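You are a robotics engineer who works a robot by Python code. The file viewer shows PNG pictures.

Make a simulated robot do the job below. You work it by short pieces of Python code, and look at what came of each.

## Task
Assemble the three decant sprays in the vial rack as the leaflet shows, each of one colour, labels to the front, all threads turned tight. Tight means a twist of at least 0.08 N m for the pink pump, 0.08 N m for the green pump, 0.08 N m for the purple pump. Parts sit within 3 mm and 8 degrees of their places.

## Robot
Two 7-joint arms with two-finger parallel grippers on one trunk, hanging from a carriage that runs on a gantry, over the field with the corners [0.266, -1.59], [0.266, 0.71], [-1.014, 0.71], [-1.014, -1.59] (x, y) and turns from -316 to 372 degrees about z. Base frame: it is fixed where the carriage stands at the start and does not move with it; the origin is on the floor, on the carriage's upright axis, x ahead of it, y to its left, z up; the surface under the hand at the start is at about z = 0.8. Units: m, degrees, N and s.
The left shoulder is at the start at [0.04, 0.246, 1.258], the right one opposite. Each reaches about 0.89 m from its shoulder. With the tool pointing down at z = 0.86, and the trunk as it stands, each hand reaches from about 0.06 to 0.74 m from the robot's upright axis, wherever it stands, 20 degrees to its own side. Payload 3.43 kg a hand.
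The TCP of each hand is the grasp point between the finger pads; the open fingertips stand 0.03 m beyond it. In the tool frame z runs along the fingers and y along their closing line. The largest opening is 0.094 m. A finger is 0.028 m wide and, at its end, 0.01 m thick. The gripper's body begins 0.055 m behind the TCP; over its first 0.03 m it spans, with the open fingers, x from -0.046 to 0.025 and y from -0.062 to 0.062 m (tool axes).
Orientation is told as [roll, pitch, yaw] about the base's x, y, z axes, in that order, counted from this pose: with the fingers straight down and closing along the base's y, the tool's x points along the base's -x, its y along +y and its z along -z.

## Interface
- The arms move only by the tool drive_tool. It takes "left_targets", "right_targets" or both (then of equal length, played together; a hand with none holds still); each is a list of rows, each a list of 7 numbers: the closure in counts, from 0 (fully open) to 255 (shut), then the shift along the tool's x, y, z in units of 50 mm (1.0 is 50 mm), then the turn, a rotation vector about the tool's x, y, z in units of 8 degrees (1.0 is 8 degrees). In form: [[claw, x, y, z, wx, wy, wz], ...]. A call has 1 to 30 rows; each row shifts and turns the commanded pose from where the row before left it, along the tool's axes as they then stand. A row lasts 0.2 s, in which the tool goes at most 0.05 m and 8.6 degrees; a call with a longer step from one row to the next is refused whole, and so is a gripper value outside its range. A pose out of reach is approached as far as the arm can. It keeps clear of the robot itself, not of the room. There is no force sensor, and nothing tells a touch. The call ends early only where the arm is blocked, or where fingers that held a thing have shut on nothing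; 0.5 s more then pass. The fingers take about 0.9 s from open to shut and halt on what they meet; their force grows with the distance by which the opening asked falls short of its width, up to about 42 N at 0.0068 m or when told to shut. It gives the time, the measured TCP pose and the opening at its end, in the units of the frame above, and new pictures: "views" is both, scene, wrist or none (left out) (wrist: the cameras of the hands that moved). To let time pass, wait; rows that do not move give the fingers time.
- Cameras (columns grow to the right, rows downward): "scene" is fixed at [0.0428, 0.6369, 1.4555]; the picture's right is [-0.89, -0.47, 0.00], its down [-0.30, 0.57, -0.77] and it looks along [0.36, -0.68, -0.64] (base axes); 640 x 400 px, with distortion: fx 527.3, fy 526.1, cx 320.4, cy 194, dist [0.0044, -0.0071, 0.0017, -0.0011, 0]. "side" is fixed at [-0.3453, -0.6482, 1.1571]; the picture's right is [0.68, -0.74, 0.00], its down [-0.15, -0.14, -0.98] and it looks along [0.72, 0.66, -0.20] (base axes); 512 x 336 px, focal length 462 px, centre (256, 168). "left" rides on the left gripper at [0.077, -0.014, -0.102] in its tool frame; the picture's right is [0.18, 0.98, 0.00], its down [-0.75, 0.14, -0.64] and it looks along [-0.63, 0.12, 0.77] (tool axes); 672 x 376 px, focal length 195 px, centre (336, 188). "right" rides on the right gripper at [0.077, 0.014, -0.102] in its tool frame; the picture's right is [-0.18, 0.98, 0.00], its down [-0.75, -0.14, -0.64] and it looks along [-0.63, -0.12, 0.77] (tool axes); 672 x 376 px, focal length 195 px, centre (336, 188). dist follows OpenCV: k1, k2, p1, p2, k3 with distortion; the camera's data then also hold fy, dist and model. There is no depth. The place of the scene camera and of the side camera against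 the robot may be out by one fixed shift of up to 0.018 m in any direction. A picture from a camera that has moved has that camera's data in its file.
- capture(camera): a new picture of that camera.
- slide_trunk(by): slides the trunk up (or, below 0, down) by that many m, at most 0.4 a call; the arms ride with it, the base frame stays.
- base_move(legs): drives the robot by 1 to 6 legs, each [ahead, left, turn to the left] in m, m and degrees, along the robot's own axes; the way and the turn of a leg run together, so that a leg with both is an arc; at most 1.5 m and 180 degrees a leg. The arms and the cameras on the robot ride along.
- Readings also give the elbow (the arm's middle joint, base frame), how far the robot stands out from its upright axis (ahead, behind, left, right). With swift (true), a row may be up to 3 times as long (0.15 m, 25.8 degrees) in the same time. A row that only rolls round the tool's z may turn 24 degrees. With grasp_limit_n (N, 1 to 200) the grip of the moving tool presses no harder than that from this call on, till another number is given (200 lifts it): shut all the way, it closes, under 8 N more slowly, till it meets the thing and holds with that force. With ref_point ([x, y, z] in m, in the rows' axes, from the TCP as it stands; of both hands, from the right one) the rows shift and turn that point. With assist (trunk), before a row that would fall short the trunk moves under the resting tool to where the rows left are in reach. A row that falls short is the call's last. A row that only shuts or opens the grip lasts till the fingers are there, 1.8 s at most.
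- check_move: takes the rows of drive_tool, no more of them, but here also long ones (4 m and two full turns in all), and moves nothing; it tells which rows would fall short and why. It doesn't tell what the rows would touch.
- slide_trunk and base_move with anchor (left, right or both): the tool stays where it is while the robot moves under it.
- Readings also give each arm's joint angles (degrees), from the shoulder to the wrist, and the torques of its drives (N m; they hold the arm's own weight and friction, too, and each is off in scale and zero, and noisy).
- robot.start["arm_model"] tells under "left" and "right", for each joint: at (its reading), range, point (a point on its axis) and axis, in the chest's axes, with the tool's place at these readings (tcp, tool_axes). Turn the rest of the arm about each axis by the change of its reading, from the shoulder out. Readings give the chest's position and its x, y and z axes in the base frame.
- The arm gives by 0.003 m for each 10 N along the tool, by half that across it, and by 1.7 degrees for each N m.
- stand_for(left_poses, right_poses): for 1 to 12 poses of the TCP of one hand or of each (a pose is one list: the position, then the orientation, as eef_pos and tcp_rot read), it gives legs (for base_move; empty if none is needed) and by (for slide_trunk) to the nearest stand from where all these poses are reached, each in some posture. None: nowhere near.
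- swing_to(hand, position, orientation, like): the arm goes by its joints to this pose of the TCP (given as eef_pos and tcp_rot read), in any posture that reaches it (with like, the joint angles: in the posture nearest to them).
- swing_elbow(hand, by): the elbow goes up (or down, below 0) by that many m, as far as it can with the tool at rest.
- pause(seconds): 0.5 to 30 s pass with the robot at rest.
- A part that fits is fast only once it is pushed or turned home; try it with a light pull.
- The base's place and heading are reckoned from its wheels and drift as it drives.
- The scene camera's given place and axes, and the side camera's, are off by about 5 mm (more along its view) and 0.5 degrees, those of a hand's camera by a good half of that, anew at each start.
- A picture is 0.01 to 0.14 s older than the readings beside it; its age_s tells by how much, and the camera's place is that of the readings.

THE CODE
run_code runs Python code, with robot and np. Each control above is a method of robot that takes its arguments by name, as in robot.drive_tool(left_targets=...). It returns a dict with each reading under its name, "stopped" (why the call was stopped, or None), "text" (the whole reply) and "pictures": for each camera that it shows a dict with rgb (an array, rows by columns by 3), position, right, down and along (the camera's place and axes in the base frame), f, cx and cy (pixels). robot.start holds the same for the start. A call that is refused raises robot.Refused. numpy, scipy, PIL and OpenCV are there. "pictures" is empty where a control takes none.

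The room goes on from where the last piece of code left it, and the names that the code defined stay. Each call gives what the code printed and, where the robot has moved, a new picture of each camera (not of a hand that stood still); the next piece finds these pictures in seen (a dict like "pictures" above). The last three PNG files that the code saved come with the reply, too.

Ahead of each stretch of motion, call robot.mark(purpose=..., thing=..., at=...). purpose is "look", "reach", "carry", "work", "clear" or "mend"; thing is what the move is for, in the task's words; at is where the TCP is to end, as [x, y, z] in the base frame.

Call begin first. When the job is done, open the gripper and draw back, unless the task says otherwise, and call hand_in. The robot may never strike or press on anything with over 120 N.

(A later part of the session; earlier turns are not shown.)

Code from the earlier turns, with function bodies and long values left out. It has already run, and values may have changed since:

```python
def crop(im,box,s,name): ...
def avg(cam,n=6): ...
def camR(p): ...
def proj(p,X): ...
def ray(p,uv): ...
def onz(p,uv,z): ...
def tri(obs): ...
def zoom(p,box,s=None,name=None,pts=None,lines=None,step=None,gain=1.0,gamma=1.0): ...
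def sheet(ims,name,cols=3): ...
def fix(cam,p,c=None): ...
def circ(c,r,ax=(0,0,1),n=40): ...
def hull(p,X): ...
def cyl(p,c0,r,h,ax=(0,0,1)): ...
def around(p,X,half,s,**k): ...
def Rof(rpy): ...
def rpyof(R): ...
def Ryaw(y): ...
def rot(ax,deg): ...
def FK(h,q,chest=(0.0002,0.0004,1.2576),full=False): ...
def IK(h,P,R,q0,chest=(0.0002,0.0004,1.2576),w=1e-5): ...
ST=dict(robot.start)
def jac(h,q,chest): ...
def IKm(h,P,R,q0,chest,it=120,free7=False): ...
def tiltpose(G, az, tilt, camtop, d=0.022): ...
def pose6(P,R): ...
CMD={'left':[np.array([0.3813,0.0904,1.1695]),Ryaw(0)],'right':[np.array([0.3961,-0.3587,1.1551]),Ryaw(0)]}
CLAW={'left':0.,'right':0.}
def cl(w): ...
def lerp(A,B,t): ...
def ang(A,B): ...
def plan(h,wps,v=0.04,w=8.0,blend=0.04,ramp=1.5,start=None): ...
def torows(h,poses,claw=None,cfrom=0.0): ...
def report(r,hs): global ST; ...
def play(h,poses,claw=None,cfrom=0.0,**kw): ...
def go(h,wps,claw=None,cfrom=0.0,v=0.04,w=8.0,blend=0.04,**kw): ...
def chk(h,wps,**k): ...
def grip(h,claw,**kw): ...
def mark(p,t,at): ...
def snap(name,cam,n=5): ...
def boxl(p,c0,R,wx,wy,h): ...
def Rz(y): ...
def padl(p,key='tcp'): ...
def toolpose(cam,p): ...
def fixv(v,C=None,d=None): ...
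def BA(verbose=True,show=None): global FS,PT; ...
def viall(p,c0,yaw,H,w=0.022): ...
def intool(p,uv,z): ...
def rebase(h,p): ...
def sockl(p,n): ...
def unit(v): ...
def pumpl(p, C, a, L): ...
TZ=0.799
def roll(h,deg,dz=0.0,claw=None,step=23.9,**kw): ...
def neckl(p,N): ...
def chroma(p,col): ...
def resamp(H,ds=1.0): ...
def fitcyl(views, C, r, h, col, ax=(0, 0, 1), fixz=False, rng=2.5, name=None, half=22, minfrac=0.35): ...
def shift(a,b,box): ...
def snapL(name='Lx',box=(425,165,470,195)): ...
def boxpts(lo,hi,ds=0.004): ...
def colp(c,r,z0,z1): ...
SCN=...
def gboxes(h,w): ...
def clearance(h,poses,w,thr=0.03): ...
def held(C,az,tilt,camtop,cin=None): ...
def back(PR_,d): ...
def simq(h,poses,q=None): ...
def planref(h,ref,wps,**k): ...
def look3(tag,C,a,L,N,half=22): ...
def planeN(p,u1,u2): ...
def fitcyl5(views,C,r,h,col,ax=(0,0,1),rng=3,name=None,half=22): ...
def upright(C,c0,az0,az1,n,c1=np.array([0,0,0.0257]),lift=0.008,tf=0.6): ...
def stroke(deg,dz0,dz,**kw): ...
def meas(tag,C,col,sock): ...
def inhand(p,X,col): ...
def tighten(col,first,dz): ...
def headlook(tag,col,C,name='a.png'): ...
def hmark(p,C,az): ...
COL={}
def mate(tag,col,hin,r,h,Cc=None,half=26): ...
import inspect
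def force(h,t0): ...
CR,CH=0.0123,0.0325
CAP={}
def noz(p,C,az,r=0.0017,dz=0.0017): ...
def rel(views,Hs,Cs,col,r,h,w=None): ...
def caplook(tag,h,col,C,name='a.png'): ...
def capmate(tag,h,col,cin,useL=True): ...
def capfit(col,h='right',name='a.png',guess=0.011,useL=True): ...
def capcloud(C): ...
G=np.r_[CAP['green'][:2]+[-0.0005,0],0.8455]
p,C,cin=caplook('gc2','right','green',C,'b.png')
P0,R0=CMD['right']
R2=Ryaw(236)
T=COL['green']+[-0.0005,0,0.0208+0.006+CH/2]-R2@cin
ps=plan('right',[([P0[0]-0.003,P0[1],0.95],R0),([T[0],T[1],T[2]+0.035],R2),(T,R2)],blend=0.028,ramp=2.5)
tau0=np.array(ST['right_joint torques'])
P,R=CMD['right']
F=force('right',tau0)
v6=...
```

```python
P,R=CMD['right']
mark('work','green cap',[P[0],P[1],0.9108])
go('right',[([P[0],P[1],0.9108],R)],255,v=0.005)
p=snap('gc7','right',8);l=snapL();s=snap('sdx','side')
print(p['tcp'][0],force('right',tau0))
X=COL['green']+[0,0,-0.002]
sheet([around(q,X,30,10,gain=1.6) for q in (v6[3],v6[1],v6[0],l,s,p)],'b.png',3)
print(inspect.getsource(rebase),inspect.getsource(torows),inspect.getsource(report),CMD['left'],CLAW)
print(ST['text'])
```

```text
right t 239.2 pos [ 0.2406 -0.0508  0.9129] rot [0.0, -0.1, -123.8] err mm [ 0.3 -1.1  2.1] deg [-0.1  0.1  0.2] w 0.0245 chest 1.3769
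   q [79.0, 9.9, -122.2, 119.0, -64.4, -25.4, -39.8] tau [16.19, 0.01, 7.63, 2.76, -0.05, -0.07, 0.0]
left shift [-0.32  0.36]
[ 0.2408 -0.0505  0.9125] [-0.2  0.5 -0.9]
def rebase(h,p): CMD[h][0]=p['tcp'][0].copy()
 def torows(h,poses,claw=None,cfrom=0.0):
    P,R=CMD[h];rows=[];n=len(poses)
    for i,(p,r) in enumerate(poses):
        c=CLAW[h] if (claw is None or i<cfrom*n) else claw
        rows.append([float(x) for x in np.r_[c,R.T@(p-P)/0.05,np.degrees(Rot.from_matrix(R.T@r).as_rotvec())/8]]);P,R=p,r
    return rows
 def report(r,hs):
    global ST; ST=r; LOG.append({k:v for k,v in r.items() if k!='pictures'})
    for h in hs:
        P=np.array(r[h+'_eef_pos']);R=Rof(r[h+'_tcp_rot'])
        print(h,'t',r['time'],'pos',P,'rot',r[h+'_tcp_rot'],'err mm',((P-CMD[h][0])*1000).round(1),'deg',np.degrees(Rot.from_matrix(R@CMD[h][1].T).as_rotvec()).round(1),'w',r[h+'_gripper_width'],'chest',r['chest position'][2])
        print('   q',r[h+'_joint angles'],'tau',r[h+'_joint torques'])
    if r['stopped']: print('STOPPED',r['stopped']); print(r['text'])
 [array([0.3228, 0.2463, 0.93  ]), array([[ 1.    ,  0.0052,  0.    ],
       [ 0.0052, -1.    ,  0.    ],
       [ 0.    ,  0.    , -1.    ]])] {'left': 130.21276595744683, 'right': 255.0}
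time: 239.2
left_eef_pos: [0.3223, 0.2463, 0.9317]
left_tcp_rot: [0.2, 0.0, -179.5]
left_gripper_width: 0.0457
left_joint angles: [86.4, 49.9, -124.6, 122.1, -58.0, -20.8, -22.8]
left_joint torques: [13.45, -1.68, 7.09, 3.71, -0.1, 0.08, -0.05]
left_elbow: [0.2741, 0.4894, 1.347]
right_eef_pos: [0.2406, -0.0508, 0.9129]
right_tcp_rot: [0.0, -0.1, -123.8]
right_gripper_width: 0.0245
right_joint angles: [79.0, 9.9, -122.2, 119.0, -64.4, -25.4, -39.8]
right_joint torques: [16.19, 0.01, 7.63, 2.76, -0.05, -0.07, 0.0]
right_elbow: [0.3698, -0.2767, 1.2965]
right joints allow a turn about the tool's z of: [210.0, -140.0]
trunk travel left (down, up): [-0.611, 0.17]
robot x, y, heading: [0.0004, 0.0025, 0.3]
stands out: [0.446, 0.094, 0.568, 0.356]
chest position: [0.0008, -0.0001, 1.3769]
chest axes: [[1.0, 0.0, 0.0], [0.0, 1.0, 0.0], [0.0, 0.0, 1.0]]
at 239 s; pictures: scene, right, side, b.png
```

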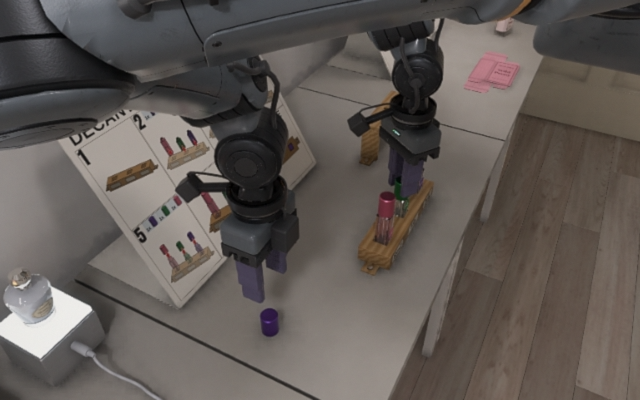

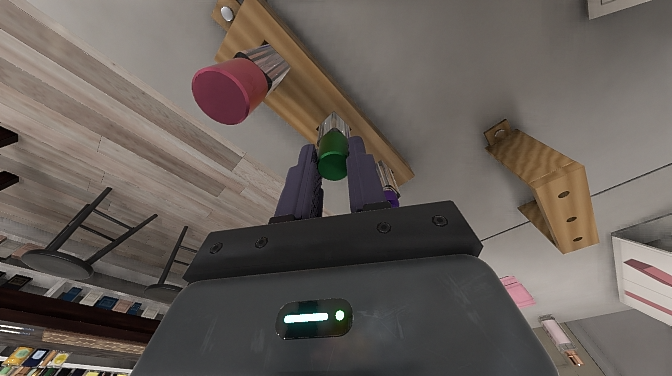

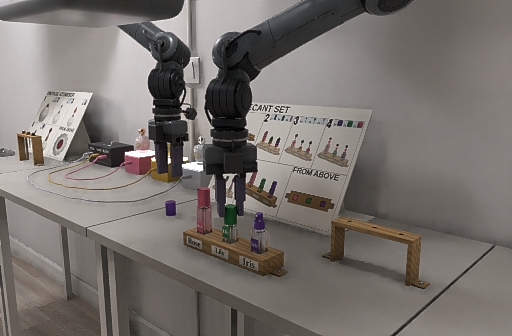

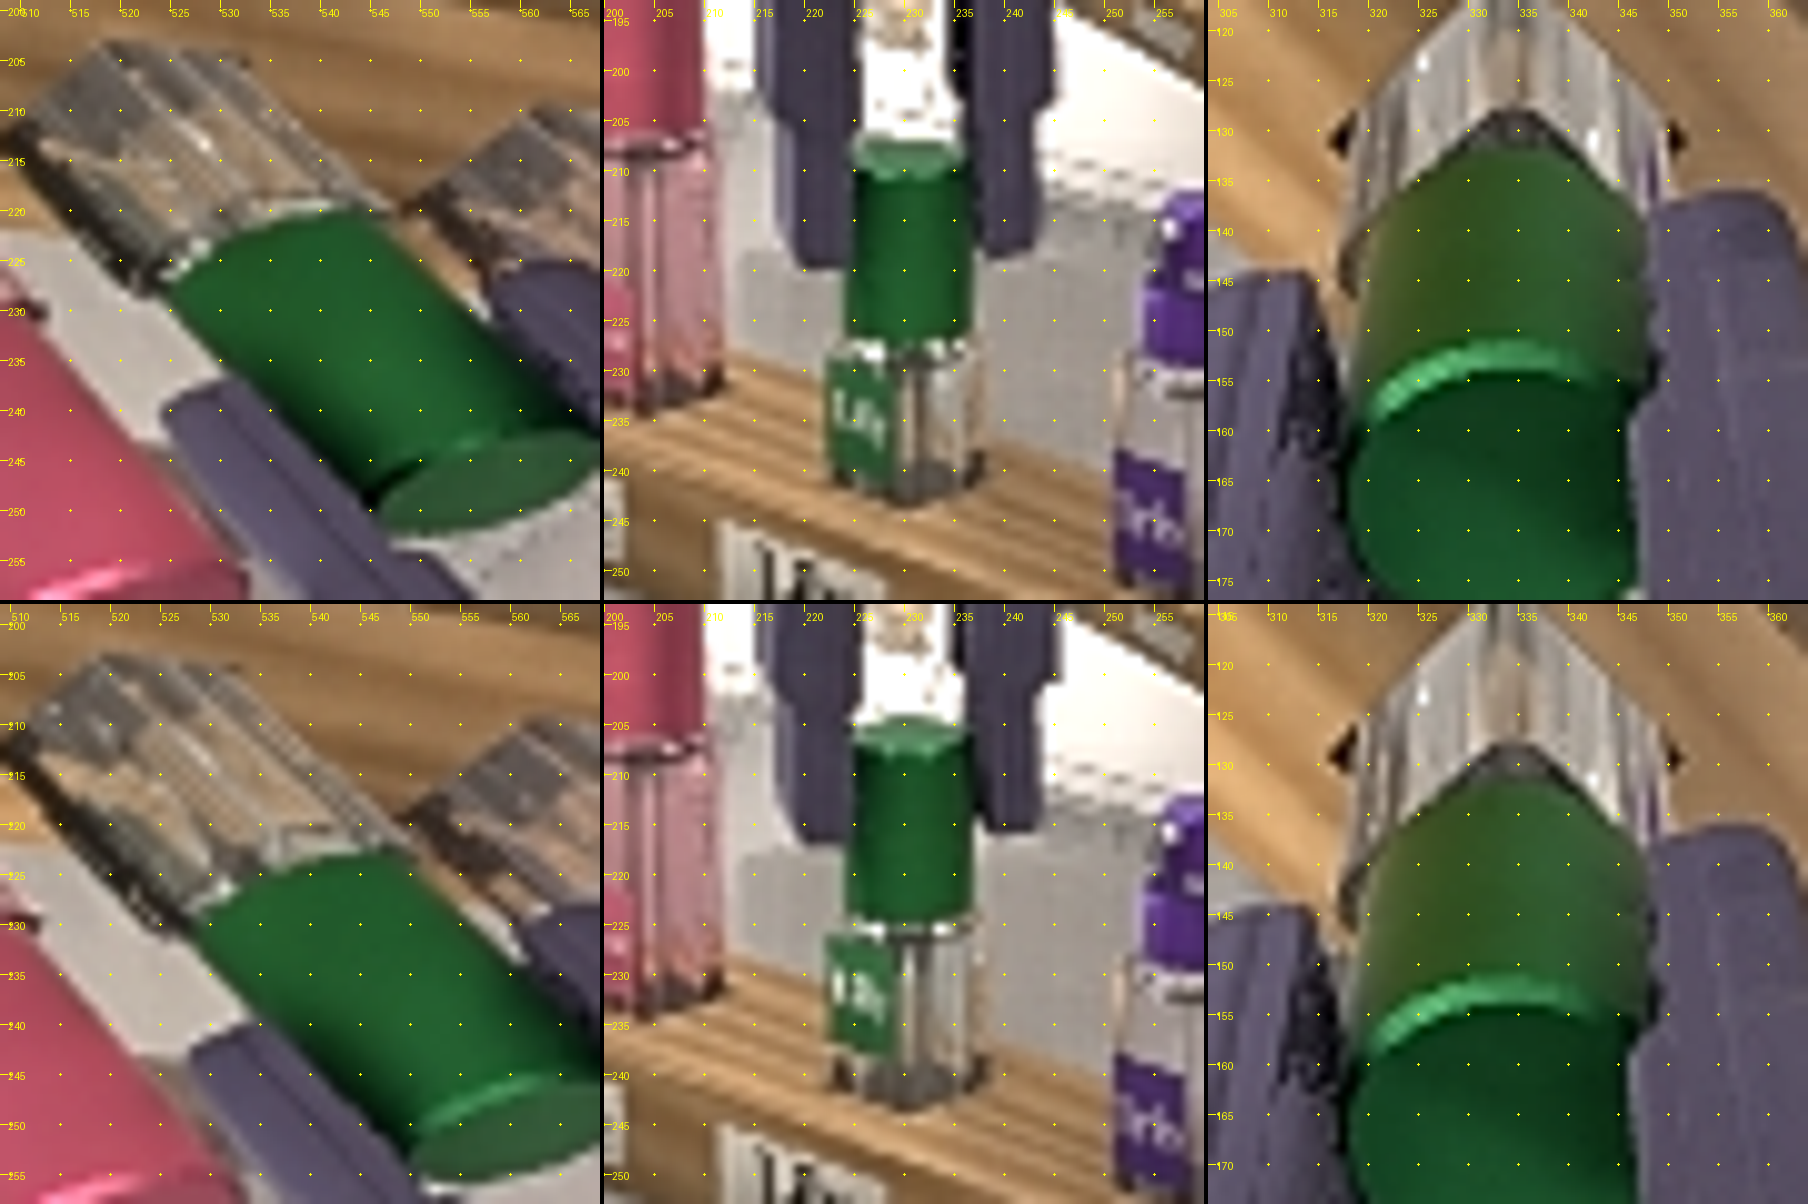

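```python
P,R=CMD['right']
mark('work','green cap',[P[0],P[1],0.9058])
go('right',[([P[0],P[1]+0.0003,0.9058],R)],255,v=0.004)
print(force('right',tau0))
P,R=CMD['right']
mark('clear','green cap',[0.35,-0.38,0.975])
grip('right',cl(0.042))
v7=capfit('green');l=v7[3]
SCN['greenc']=capcloud(COL['green']+[0,0,0.0105])
C0=np.r_[PT['purplecap'][:2],TZ+CH/2]
print(fitcyl([l],C0,CR,CH,'purple',fixz=True),fitcyl([l,v7[1],v7[2]],C0,CR,CH,'purple'))
pl,Cu,cinL=caplook('uc0','left','purple',C0,'b.png')
wpR=[([P[0],P[1],0.975],R),([0.35,-0.38,0.975],Ryaw(205))]
psR=plan('right',wpR,blend=0.028);clearance('right',plan('right',wpR,blend=0.028,v=0.006),0.042,0.045);simq('right',psR)
PL,RL=CMD['left'];G=np.r_[Cu[:2],0.8455];T=COL['purple']+[0,0,0.073]
psL=plan('left',[(G,RL)]);q=simq('left',psL)
ps2=plan('left',[([G[0],G[1],0.985],RL),([T[0],T[1],0.995],RL),(T-[0,0,0.038],RL)],start=(G,RL),blend=0.04);simq('left',ps2,q);clearance('left',ps2,0.025,0.05)
```

```text
right t 240.1 pos [ 0.24   -0.051   0.9066] rot [0.0, -0.1, -123.8] err mm [-0.3 -1.6  0.8] deg [-0.1  0.1  0.2] w 0.0245 chest 1.3769
   q [78.4, 9.7, -122.6, 118.2, -64.0, -25.8, -40.4] tau [15.49, -1.1, 7.01, 2.4, 0.02, -0.18, 0.09]
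[-0.6  2.  -4.7]
right t 240.9 pos [ 0.2399 -0.051   0.9067] rot [0.0, -0.1, -123.8] err mm [-0.4 -1.6  0.9] deg [-0.1  0.1  0.2] w 0.0426 chest 1.3769
   q [78.4, 9.7, -122.6, 118.3, -64.0, -25.9, -40.3] tau [16.12, -0.53, 7.43, 2.85, -0.01, -0.05, 0.02]
left shift [-0.3   0.35]
cap centre above nominal collar centre, mm [10.8 10.2]
[0.3226 0.2461 0.8153] [0.3226 0.2461 0.815 ]
tcp [0.3234 0.246  0.9311] cap [0.3222 0.2461 0.8153] in tool [-0.0012 -0.0006  0.1159]
69 rows; clearance mm {'pinkv': (35.2, 'tip-', 0), 'greenv': (8.9, 'tip+', 0), 'purplev': (35.2, 'tip+', 0), 'pinkh': (38.9, 'fing-', 0), 'greenh': (11.4, 'tip+', 0), 'purpleh': (37.6, 'fing+', 0), 'pinkc': (35.6, 'fing-', 0), 'greenc': (8.1, 'tip+', 0)}
q [  90.   73. -117.  118.  -65.  -12.  -73.] margins [20, 18, 14, 12, 11, 11, 12, 14, 17, 19, 19, 19]
q [  68.   48. -116.  109.  -53.  -27.  -34.] margins [24, 27, 29, 31]
q [  76.  -17. -116.   92.  -68.  -14.   20.] margins [28, 23, 18, 15, 14, 14, 15, 16, 19, 21, 20, 14, 8, 5, 5, 6]
16 rows; clearance mm {'table': (33.1, 'tip+', 0), 'greenv': (43.3, 'tip-', 15), 'purplev': (4.0, 'tip+', 15), 'purplecap': (1.4, 'tip-', 0), 'greenh': (42.6, 'fing-', 15), 'purpleh': (6.0, 'tip-', 15), 'pinkc': (43.5, 'tip-', 9), 'greenc': (34.9, 'fing-', 15)}
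at 241 s; pictures: scene, right, side, a.png, b.png
```

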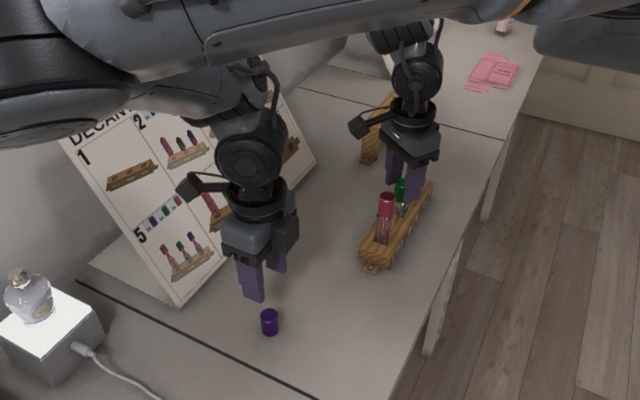

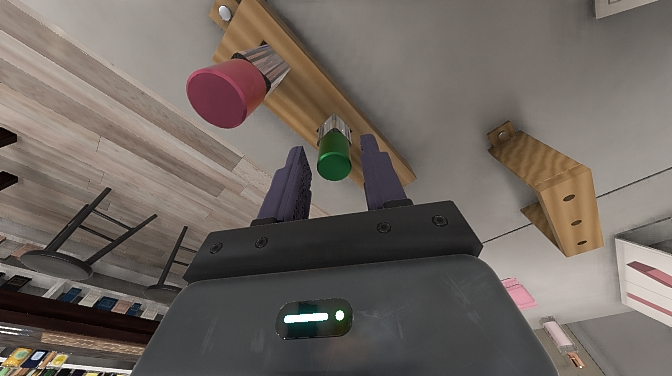

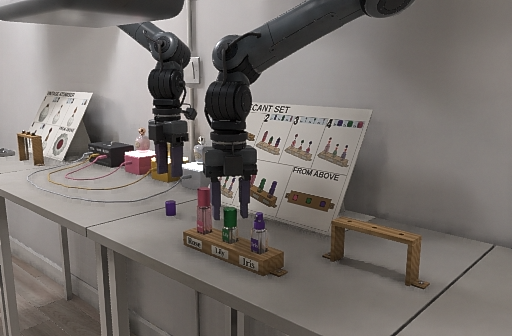

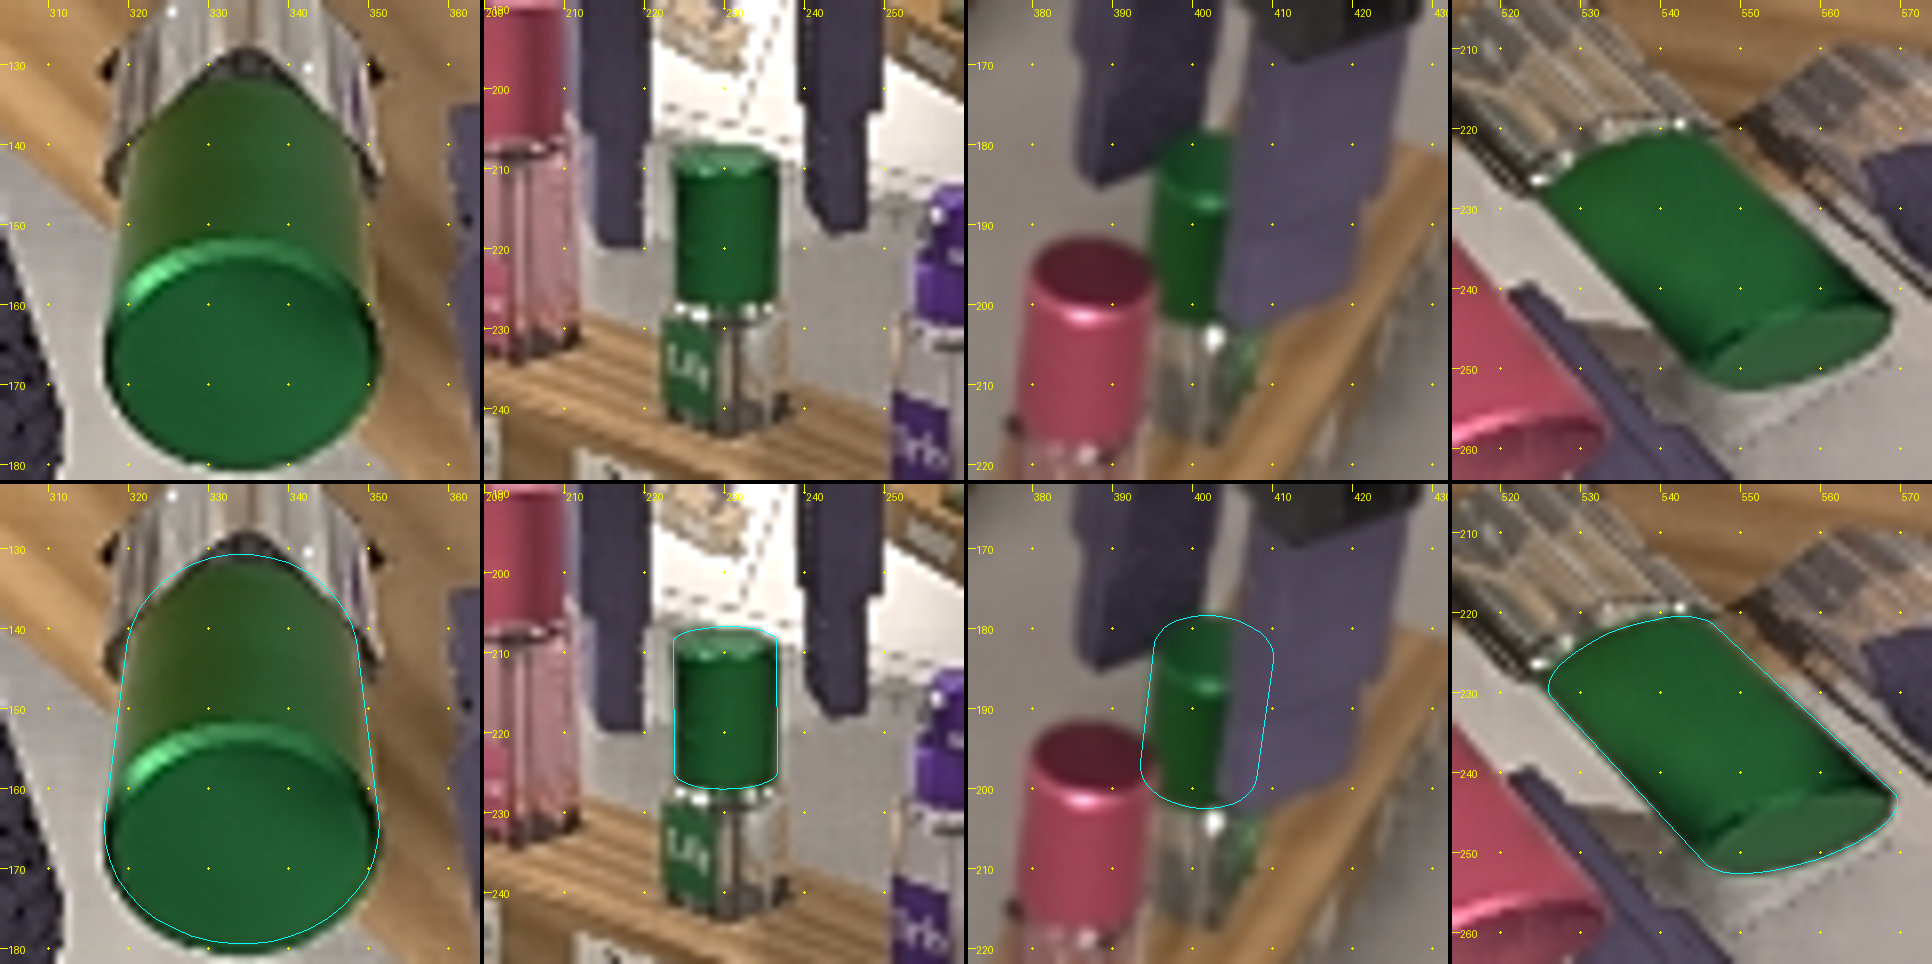

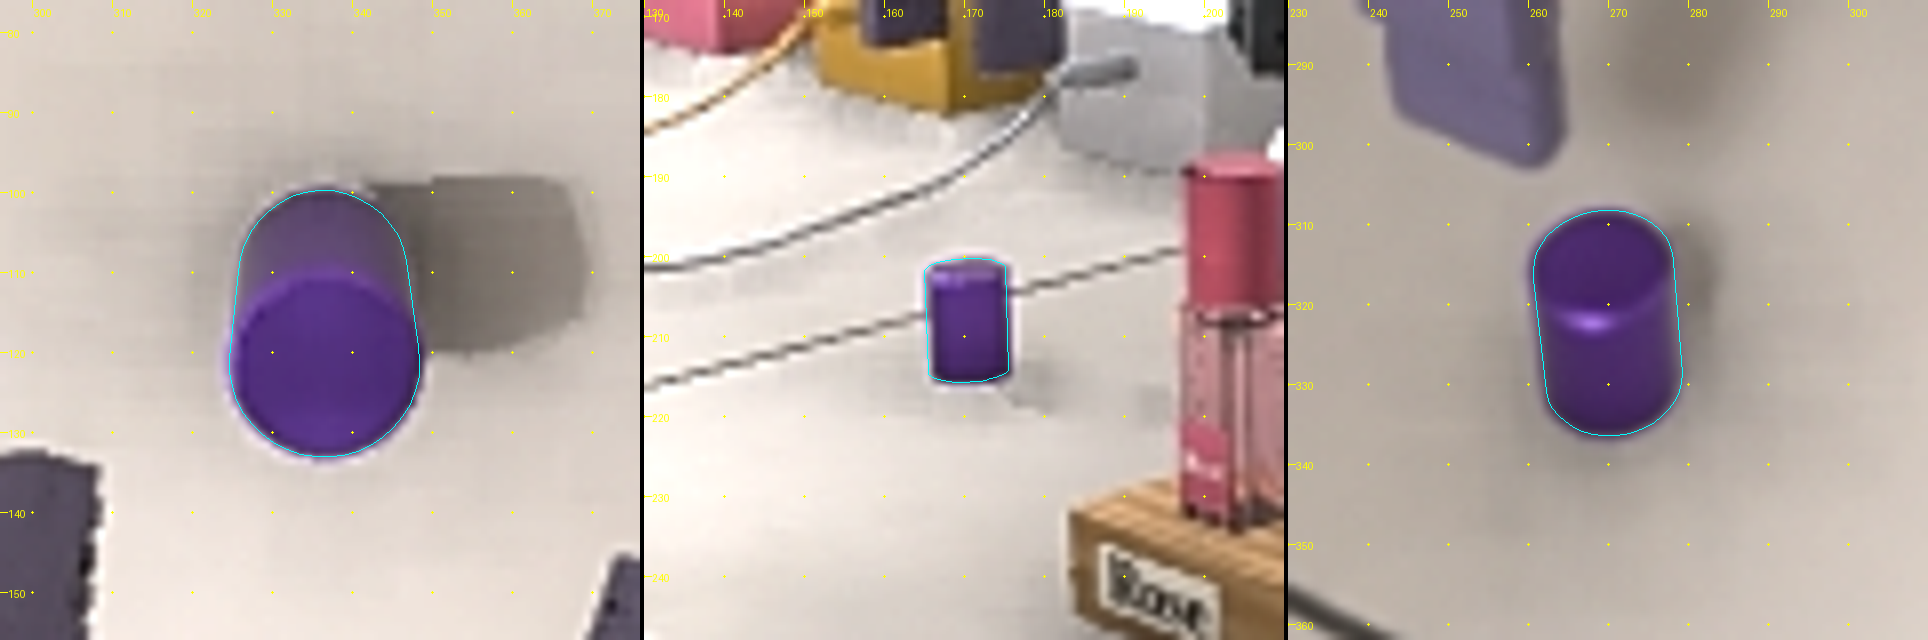

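```python
play('right',psR,cl(0.042))
PL,RL=CMD['left'];G=np.array([0.3222,0.2461,0.8452]);T=COL['purple']+[0,0,0.073]
chk('left',[(G,RL),([G[0],G[1],0.98],RL),([T[0],T[1],0.985],RL),(T-[0,0,0.038],RL)],blend=0.02)
mark('reach','purple cap',G)
play('left',plan('left',[(G,RL)],ramp=2.2),cl(0.042))
pl,Cu,cinL=caplook('uc1','left','purple',Cu)
```

```text
right t 243.8 pos [ 0.3525 -0.3794  0.9749] rot [-0.1, 0.0, -154.7] err mm [ 2.5  0.6 -0.1] deg [0.1 0.  0.3] w 0.0426 chest 1.3766
   q [94.0, 71.8, -121.9, 117.4, -64.0, -11.3, -72.7] tau [12.37, -0.78, 8.31, 0.68, 0.13, -0.15, 0.11]
18 every row is in reach
left t 245.1 pos [0.3228 0.247  0.8461] rot [0.0, 0.1, -179.7] err mm [0.6 0.9 0.9] deg [ 0.  -0.1  0. ] w 0.0413 chest 1.3775
   q [73.3, 45.9, -123.5, 109.6, -49.1, -25.3, -31.8] tau [14.45, 0.5, 6.66, 4.29, -0.19, 0.01, 0.02]
tcp [0.3227 0.2463 0.8457] cap [0.322  0.246  0.8153] in tool [-0.0009  0.0003  0.0304]
at 245 s; pictures: scene, right, left, side, a.png
```

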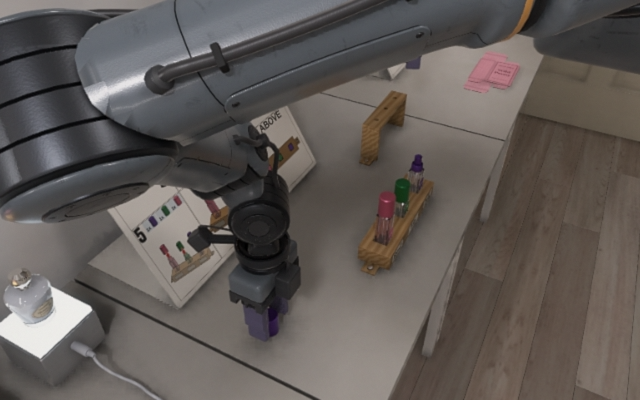

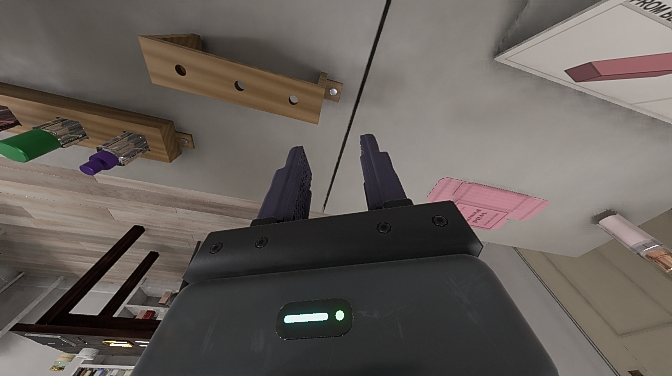

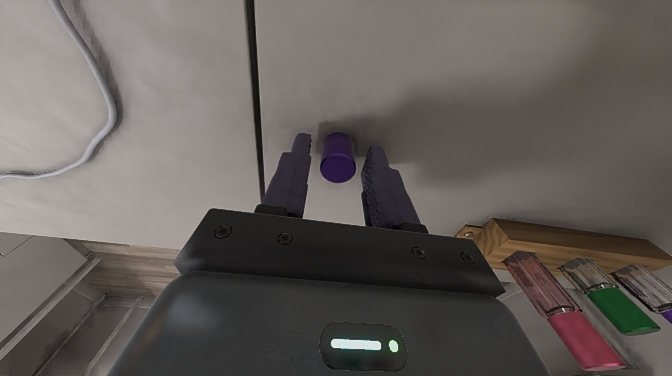

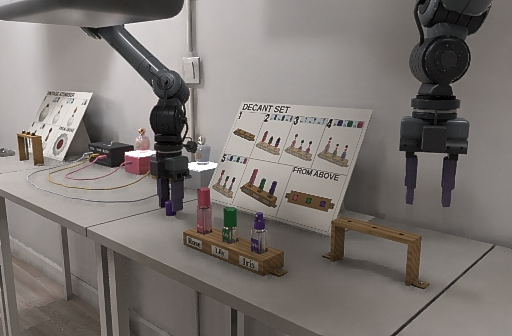

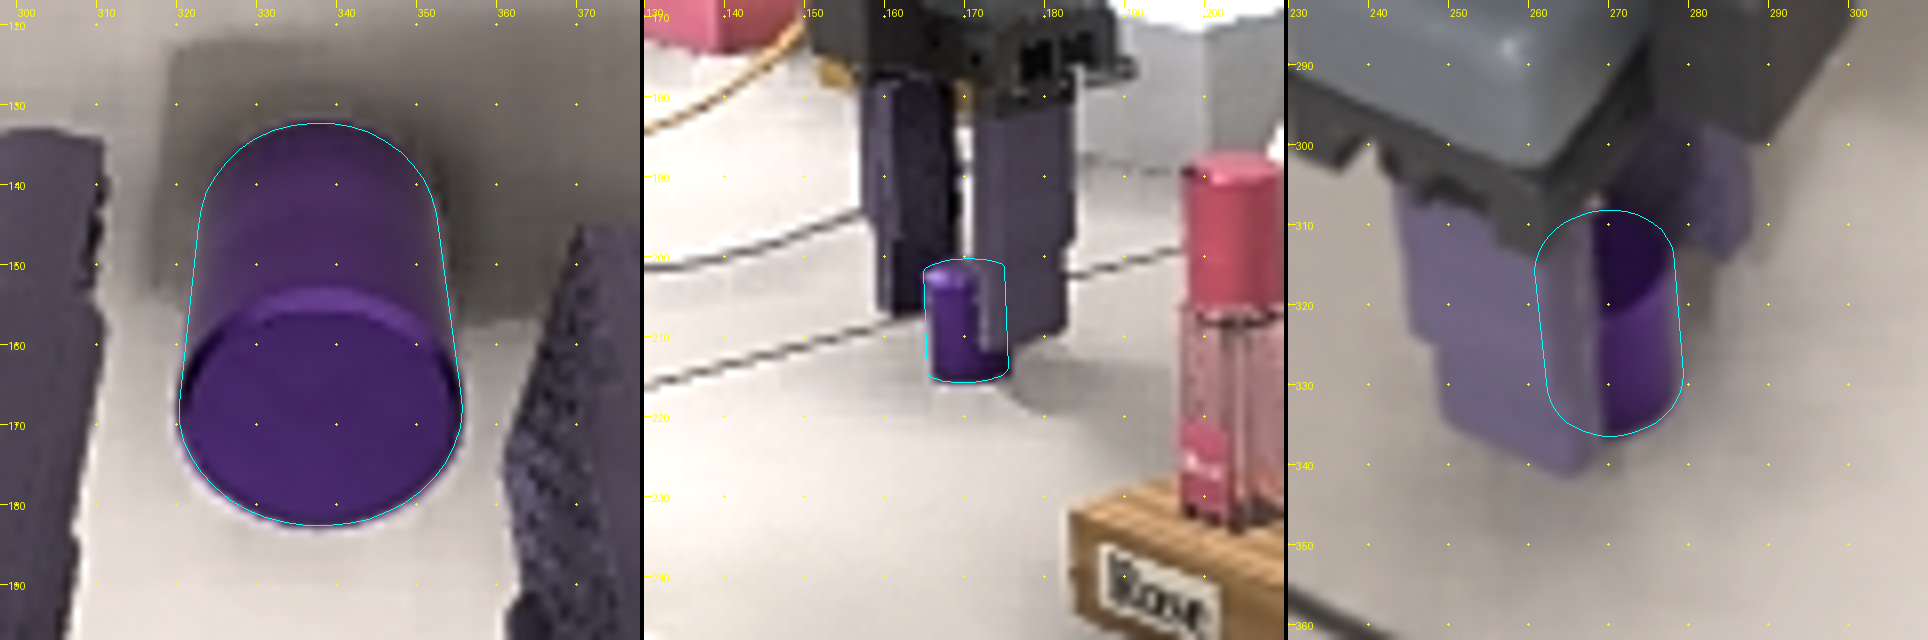

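```python
grip('left',255,grasp_limit_n=30)
assert 0.021<ST['left_gripper_width']<0.026
pl,Cu,cinL=caplook('uc2','left','purple',Cu,'b.png');SCN.pop('purplecap',None)
cinL[1]=0
P0,R0=CMD['left'];T=COL['purple']+[0,0,0.0208+0.007+CH/2]-R0@cinL
ps=plan('left',[([P0[0],P0[1],0.98],R0),([T[0]+0.002,T[1],0.992],R0),(T,R0)],blend=0.05,ramp=2.5);clearance('left',ps,0.025,0.05);print(T)
mark('carry','purple cap',T-[0,0,0.033])
play('left',ps,255)
vs,x=capmate('uc3','left','purple',cinL,useL=False)
```

```text
left t 246.7 pos [0.3227 0.2473 0.8461] rot [-0.1, 0.1, -179.7] err mm [0.5 1.2 0.9] deg [ 0.1 -0.1  0. ] w 0.0239 chest 1.3775
   q [73.3, 45.9, -123.5, 109.6, -49.1, -25.3, -31.9] tau [13.77, 0.21, 6.81, 4.22, -0.15, 0.12, -0.07]
tcp [0.3227 0.2467 0.8457] cap [0.3225 0.2468 0.8153] in tool [-0.0003 -0.0001  0.0304]
16 rows; clearance mm {'table': (27.4, 'tip+', 0), 'purplev': (30.9, 'tip+', 15), 'pinkh': (47.0, 'tip-', 10), 'purpleh': (24.2, 'tip+', 15), 'pinkc': (40.3, 'tip+', 9), 'greenc': (49.6, 'tip-', 15)}
[ 0.2414 -0.1238  0.9526]
left t 250.3 pos [ 0.2392 -0.1235  0.9528] rot [0.0, 0.1, -179.7] err mm [-2.2  0.3  0.2] deg [ 0.  -0.1  0. ] w 0.0239 chest 1.3769
   q [81.0, -17.2, -113.0, 97.0, -71.0, -11.1, 24.4] tau [14.28, -3.53, 9.08, 2.74, -0.08, 0.01, -0.02]
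[  1.5  -1.  -43.7] [ 0.2412 -0.1246  0.8781]
[  5.9   3.7 -43.7] [ 0.2414 -0.1234  0.8781]
[  3.3  -2.4 -43.7] [ 0.2409 -0.1245  0.8781]
[  0.6   2.  -43.7] [ 0.2414 -0.1264  0.8781]
collar - cap mm [  2.4  -0.4 -41.7] res px [-0.38 -0.14  0.42 -0.09  0.27 -0.18  0.15  0.07]
at 250 s; pictures: scene, left, side, b.png, a.png
```

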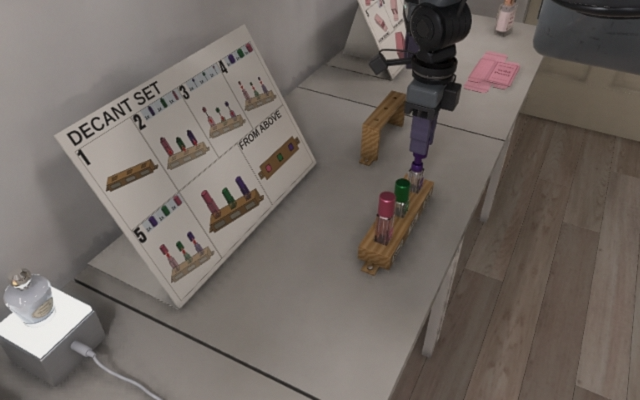

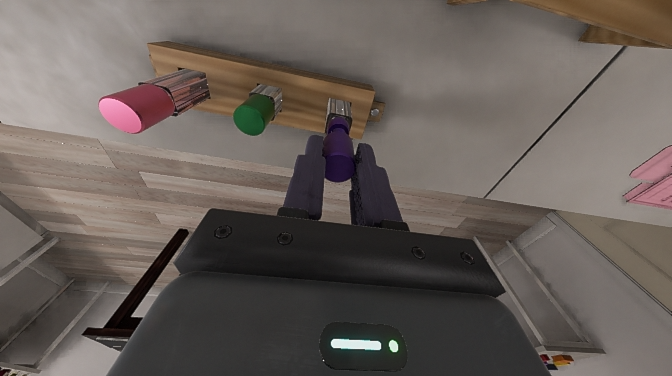

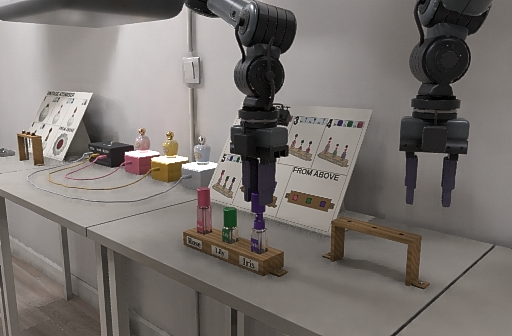

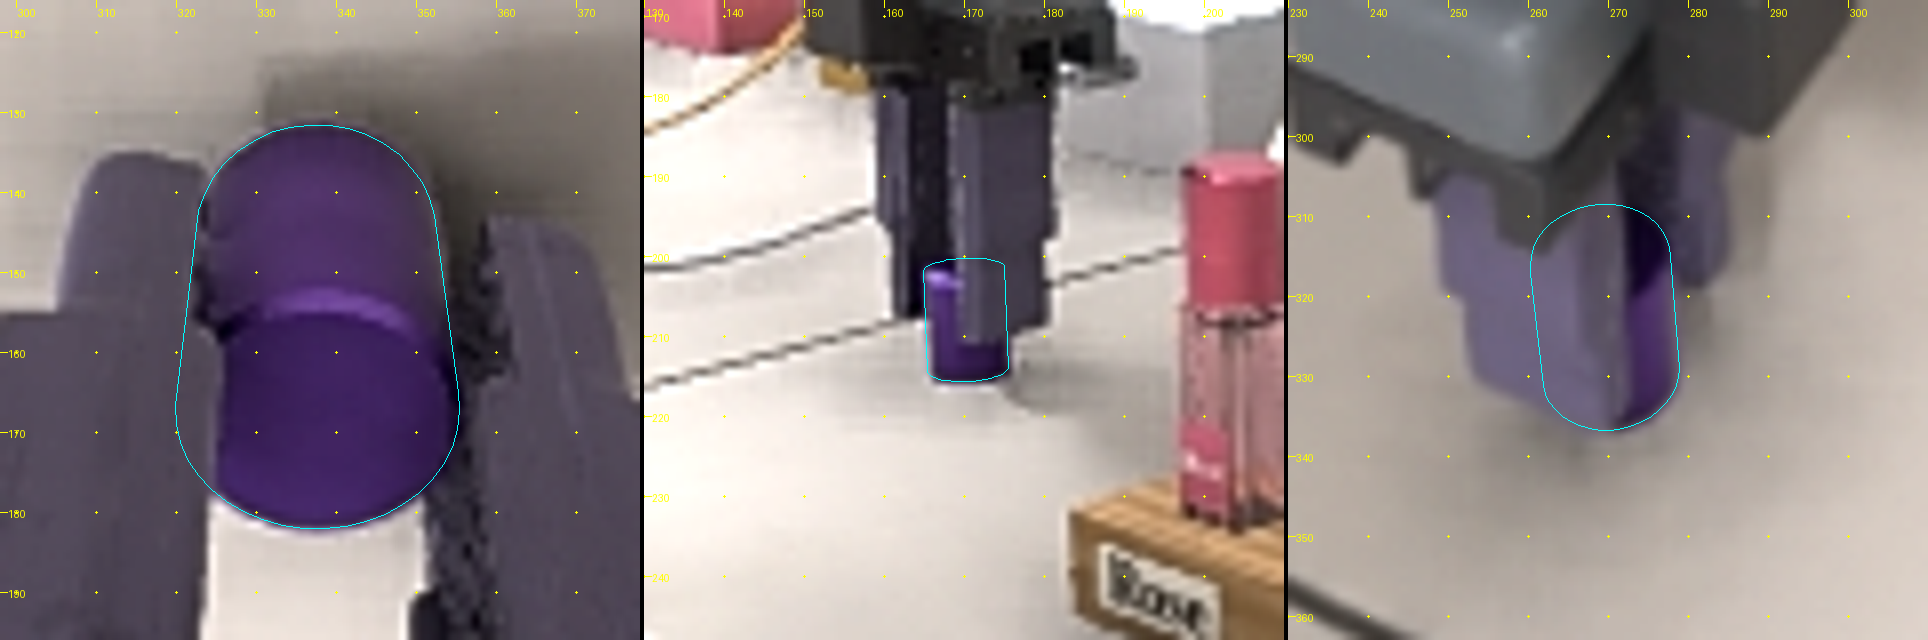

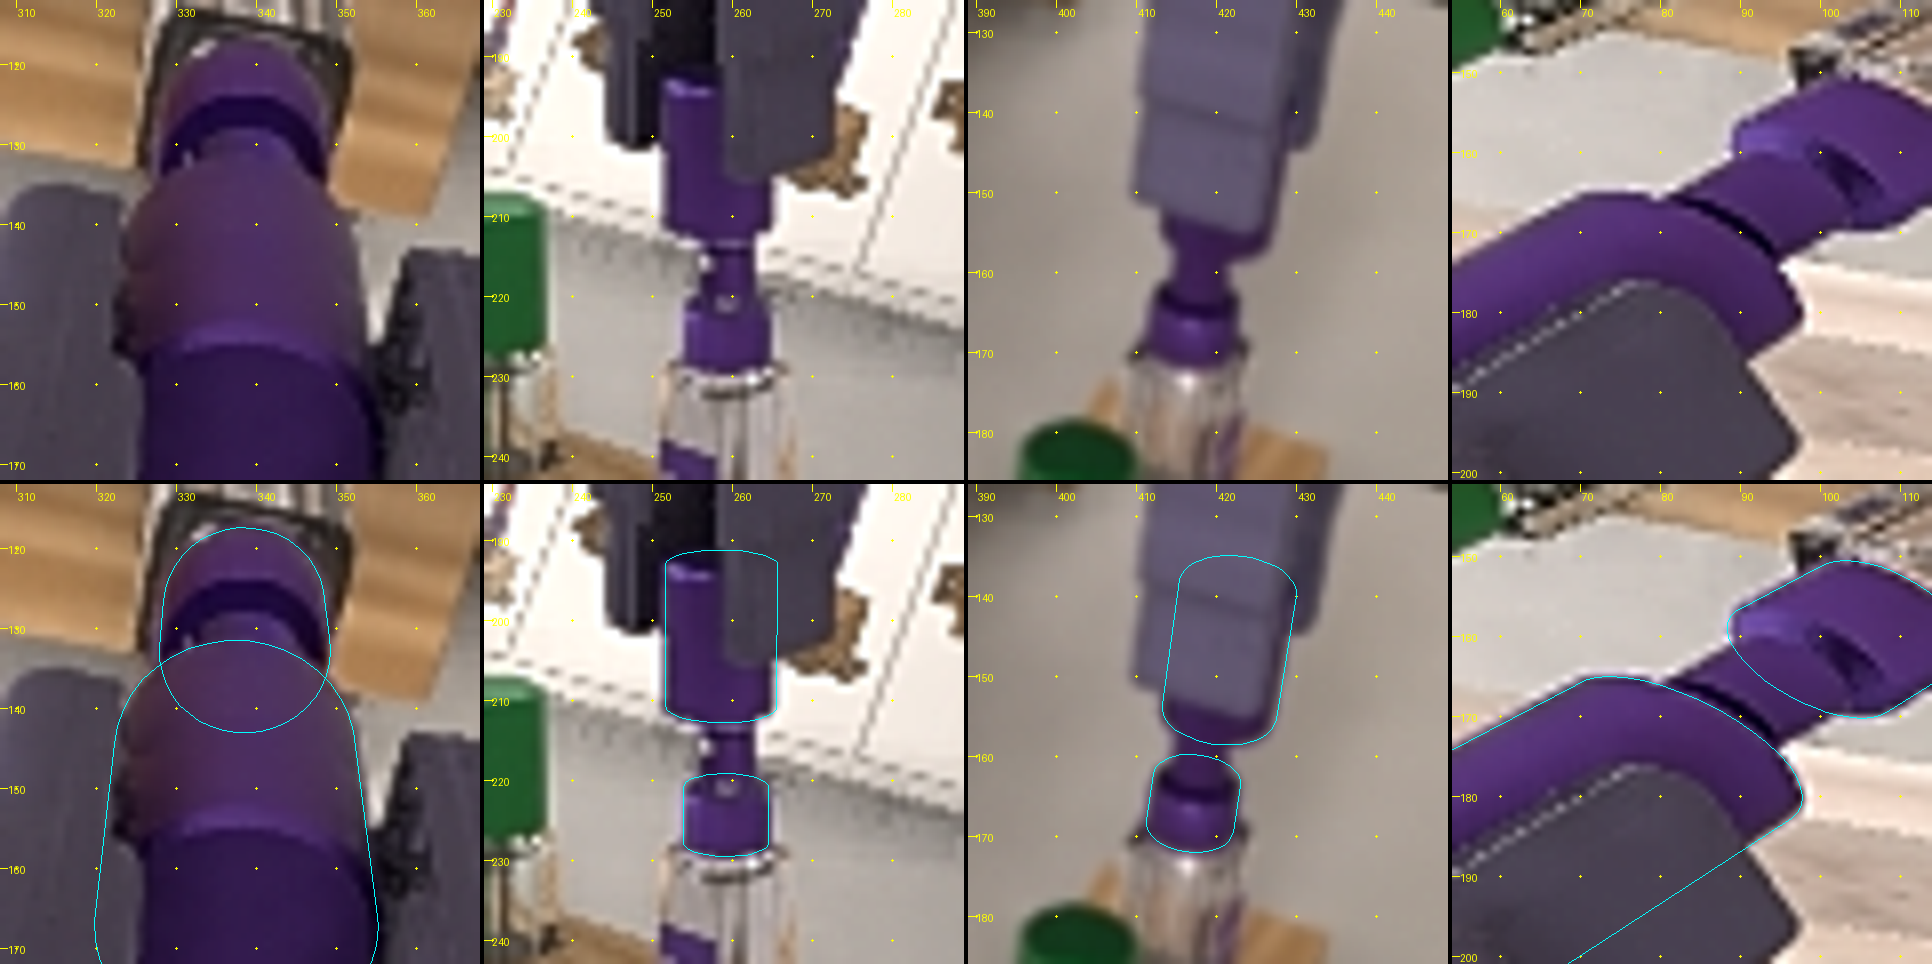

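```python
P,R=CMD['left']
go('left',[(P+[0.0011,-0.0002,-0.003],R),(P+[0.0011,-0.0002,-0.0155],R)],255,v=0.006,blend=0.002)
vs,x=capmate('uc4','left','purple',cinL,useL=False)
```

```text
left t 251.4 pos [ 0.2408 -0.125   0.9369] rot [-0.1, 0.1, -179.7] err mm [-1.7 -1.  -0.2] deg [ 0.1 -0.1  0. ] w 0.0239 chest 1.3769
   q [79.6, -17.4, -114.8, 95.0, -69.5, -11.9, 22.8] tau [13.73, -4.32, 9.14, 2.63, -0.09, 0.04, 0.0]
[ -0.7  -1.1 -28. ] [ 0.2409 -0.1255  0.8781]
[  0.8   0.4 -28. ] [ 0.2413 -0.1236  0.8781]
[  0.7  -2.  -28. ] [ 0.241  -0.1246  0.8781]
[ -1.1   0.8 -28. ] [ 0.2412 -0.1265  0.8781]
collar - cap mm [ -0.   -0.7 -26.8] res px [-0.21 -0.17  0.13 -0.37  0.25 -0.04  0.2   0.04]
at 251 s; pictures: scene, left, side, a.png
```

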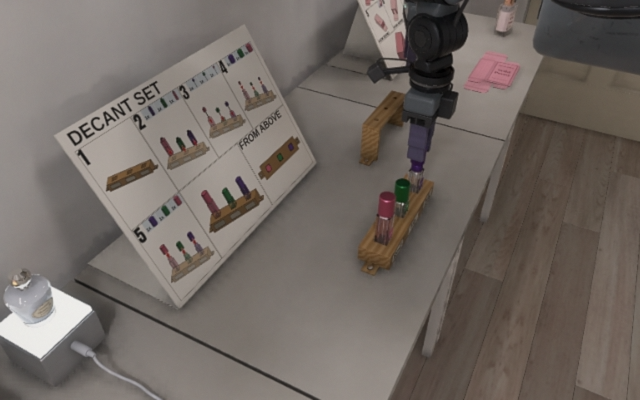

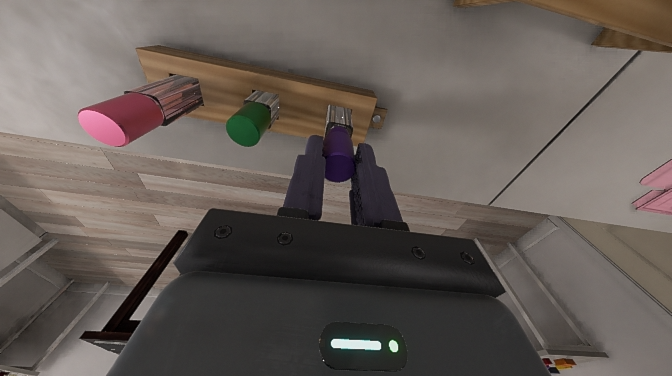

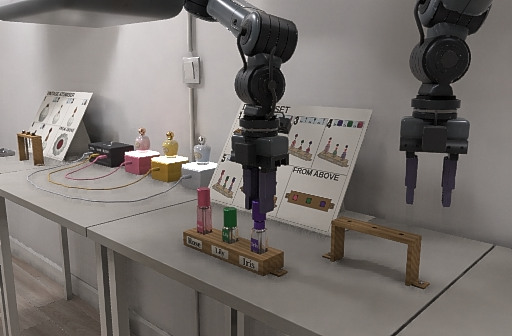

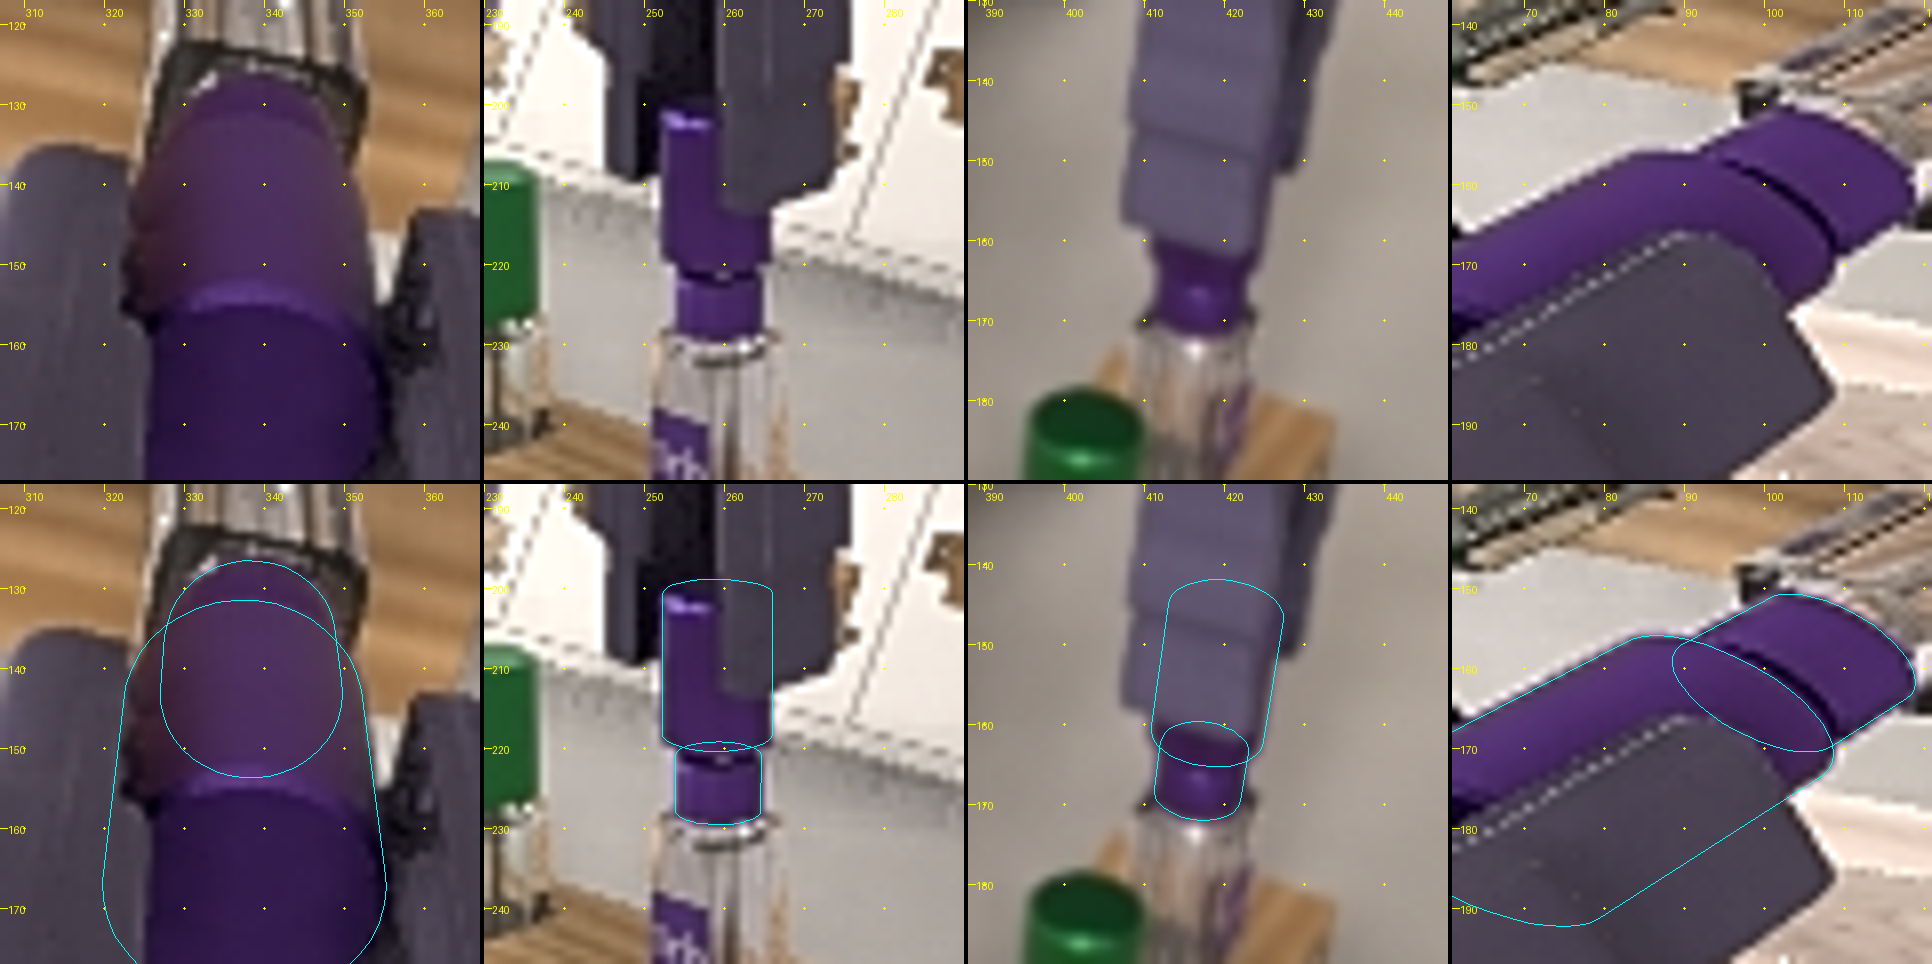

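```python
tau0=np.array(ST['left_joint torques'])
P,R=CMD['left'];Pc0=P.copy();dl=np.array([-0.0002,-0.0005,0])
mark('work','purple cap',P+[0,0,-0.016])
go('left',[(P+dl+[0,0,-0.002],R),(P+dl+[0,0,-0.0085],R)],255,v=0.003,blend=0.001,grasp_limit_n=200)
F=force('left',tau0);print(F)
if F[2]>-7:
    go('left',[(P+dl+[0,0,-0.0235],R)],255,v=0.003)
    print(force('left',tau0),CMD['left'][0])
    v6=capfit('purple','left',useL=False)
else: vs,x=capmate('uc5','left','purple',cinL,useL=False)
```

```text
left t 252.6 pos [ 0.2405 -0.1239  0.9284] rot [-0.1, 0.1, -179.7] err mm [-1.8  0.6 -0.2] deg [ 0.1 -0.1  0. ] w 0.0241 chest 1.3769
   q [78.6, -17.8, -115.7, 94.0, -68.8, -12.4, 22.2] tau [13.22, -4.74, 9.07, 2.37, -0.07, 0.11, -0.04]
[-0.3 -1.  -1.7]
left t 254.0 pos [ 0.2416 -0.1256  0.9202] rot [-0.2, 0.1, -179.8] err mm [-0.7 -1.1  6.6] deg [ 0.2 -0.1 -0.1] w 0.0241 chest 1.3772
   q [77.7, -17.9, -116.6, 92.8, -68.0, -12.8, 21.2] tau [9.39, -3.59, 3.56, 0.96, 0.14, -0.16, -0.1]
[  0.1  -2.3 -22.3] [ 0.2423 -0.1245  0.9136]
cap centre above nominal collar centre, mm [8.  6.8]
at 254 s; pictures: scene, left, side, a.png
```

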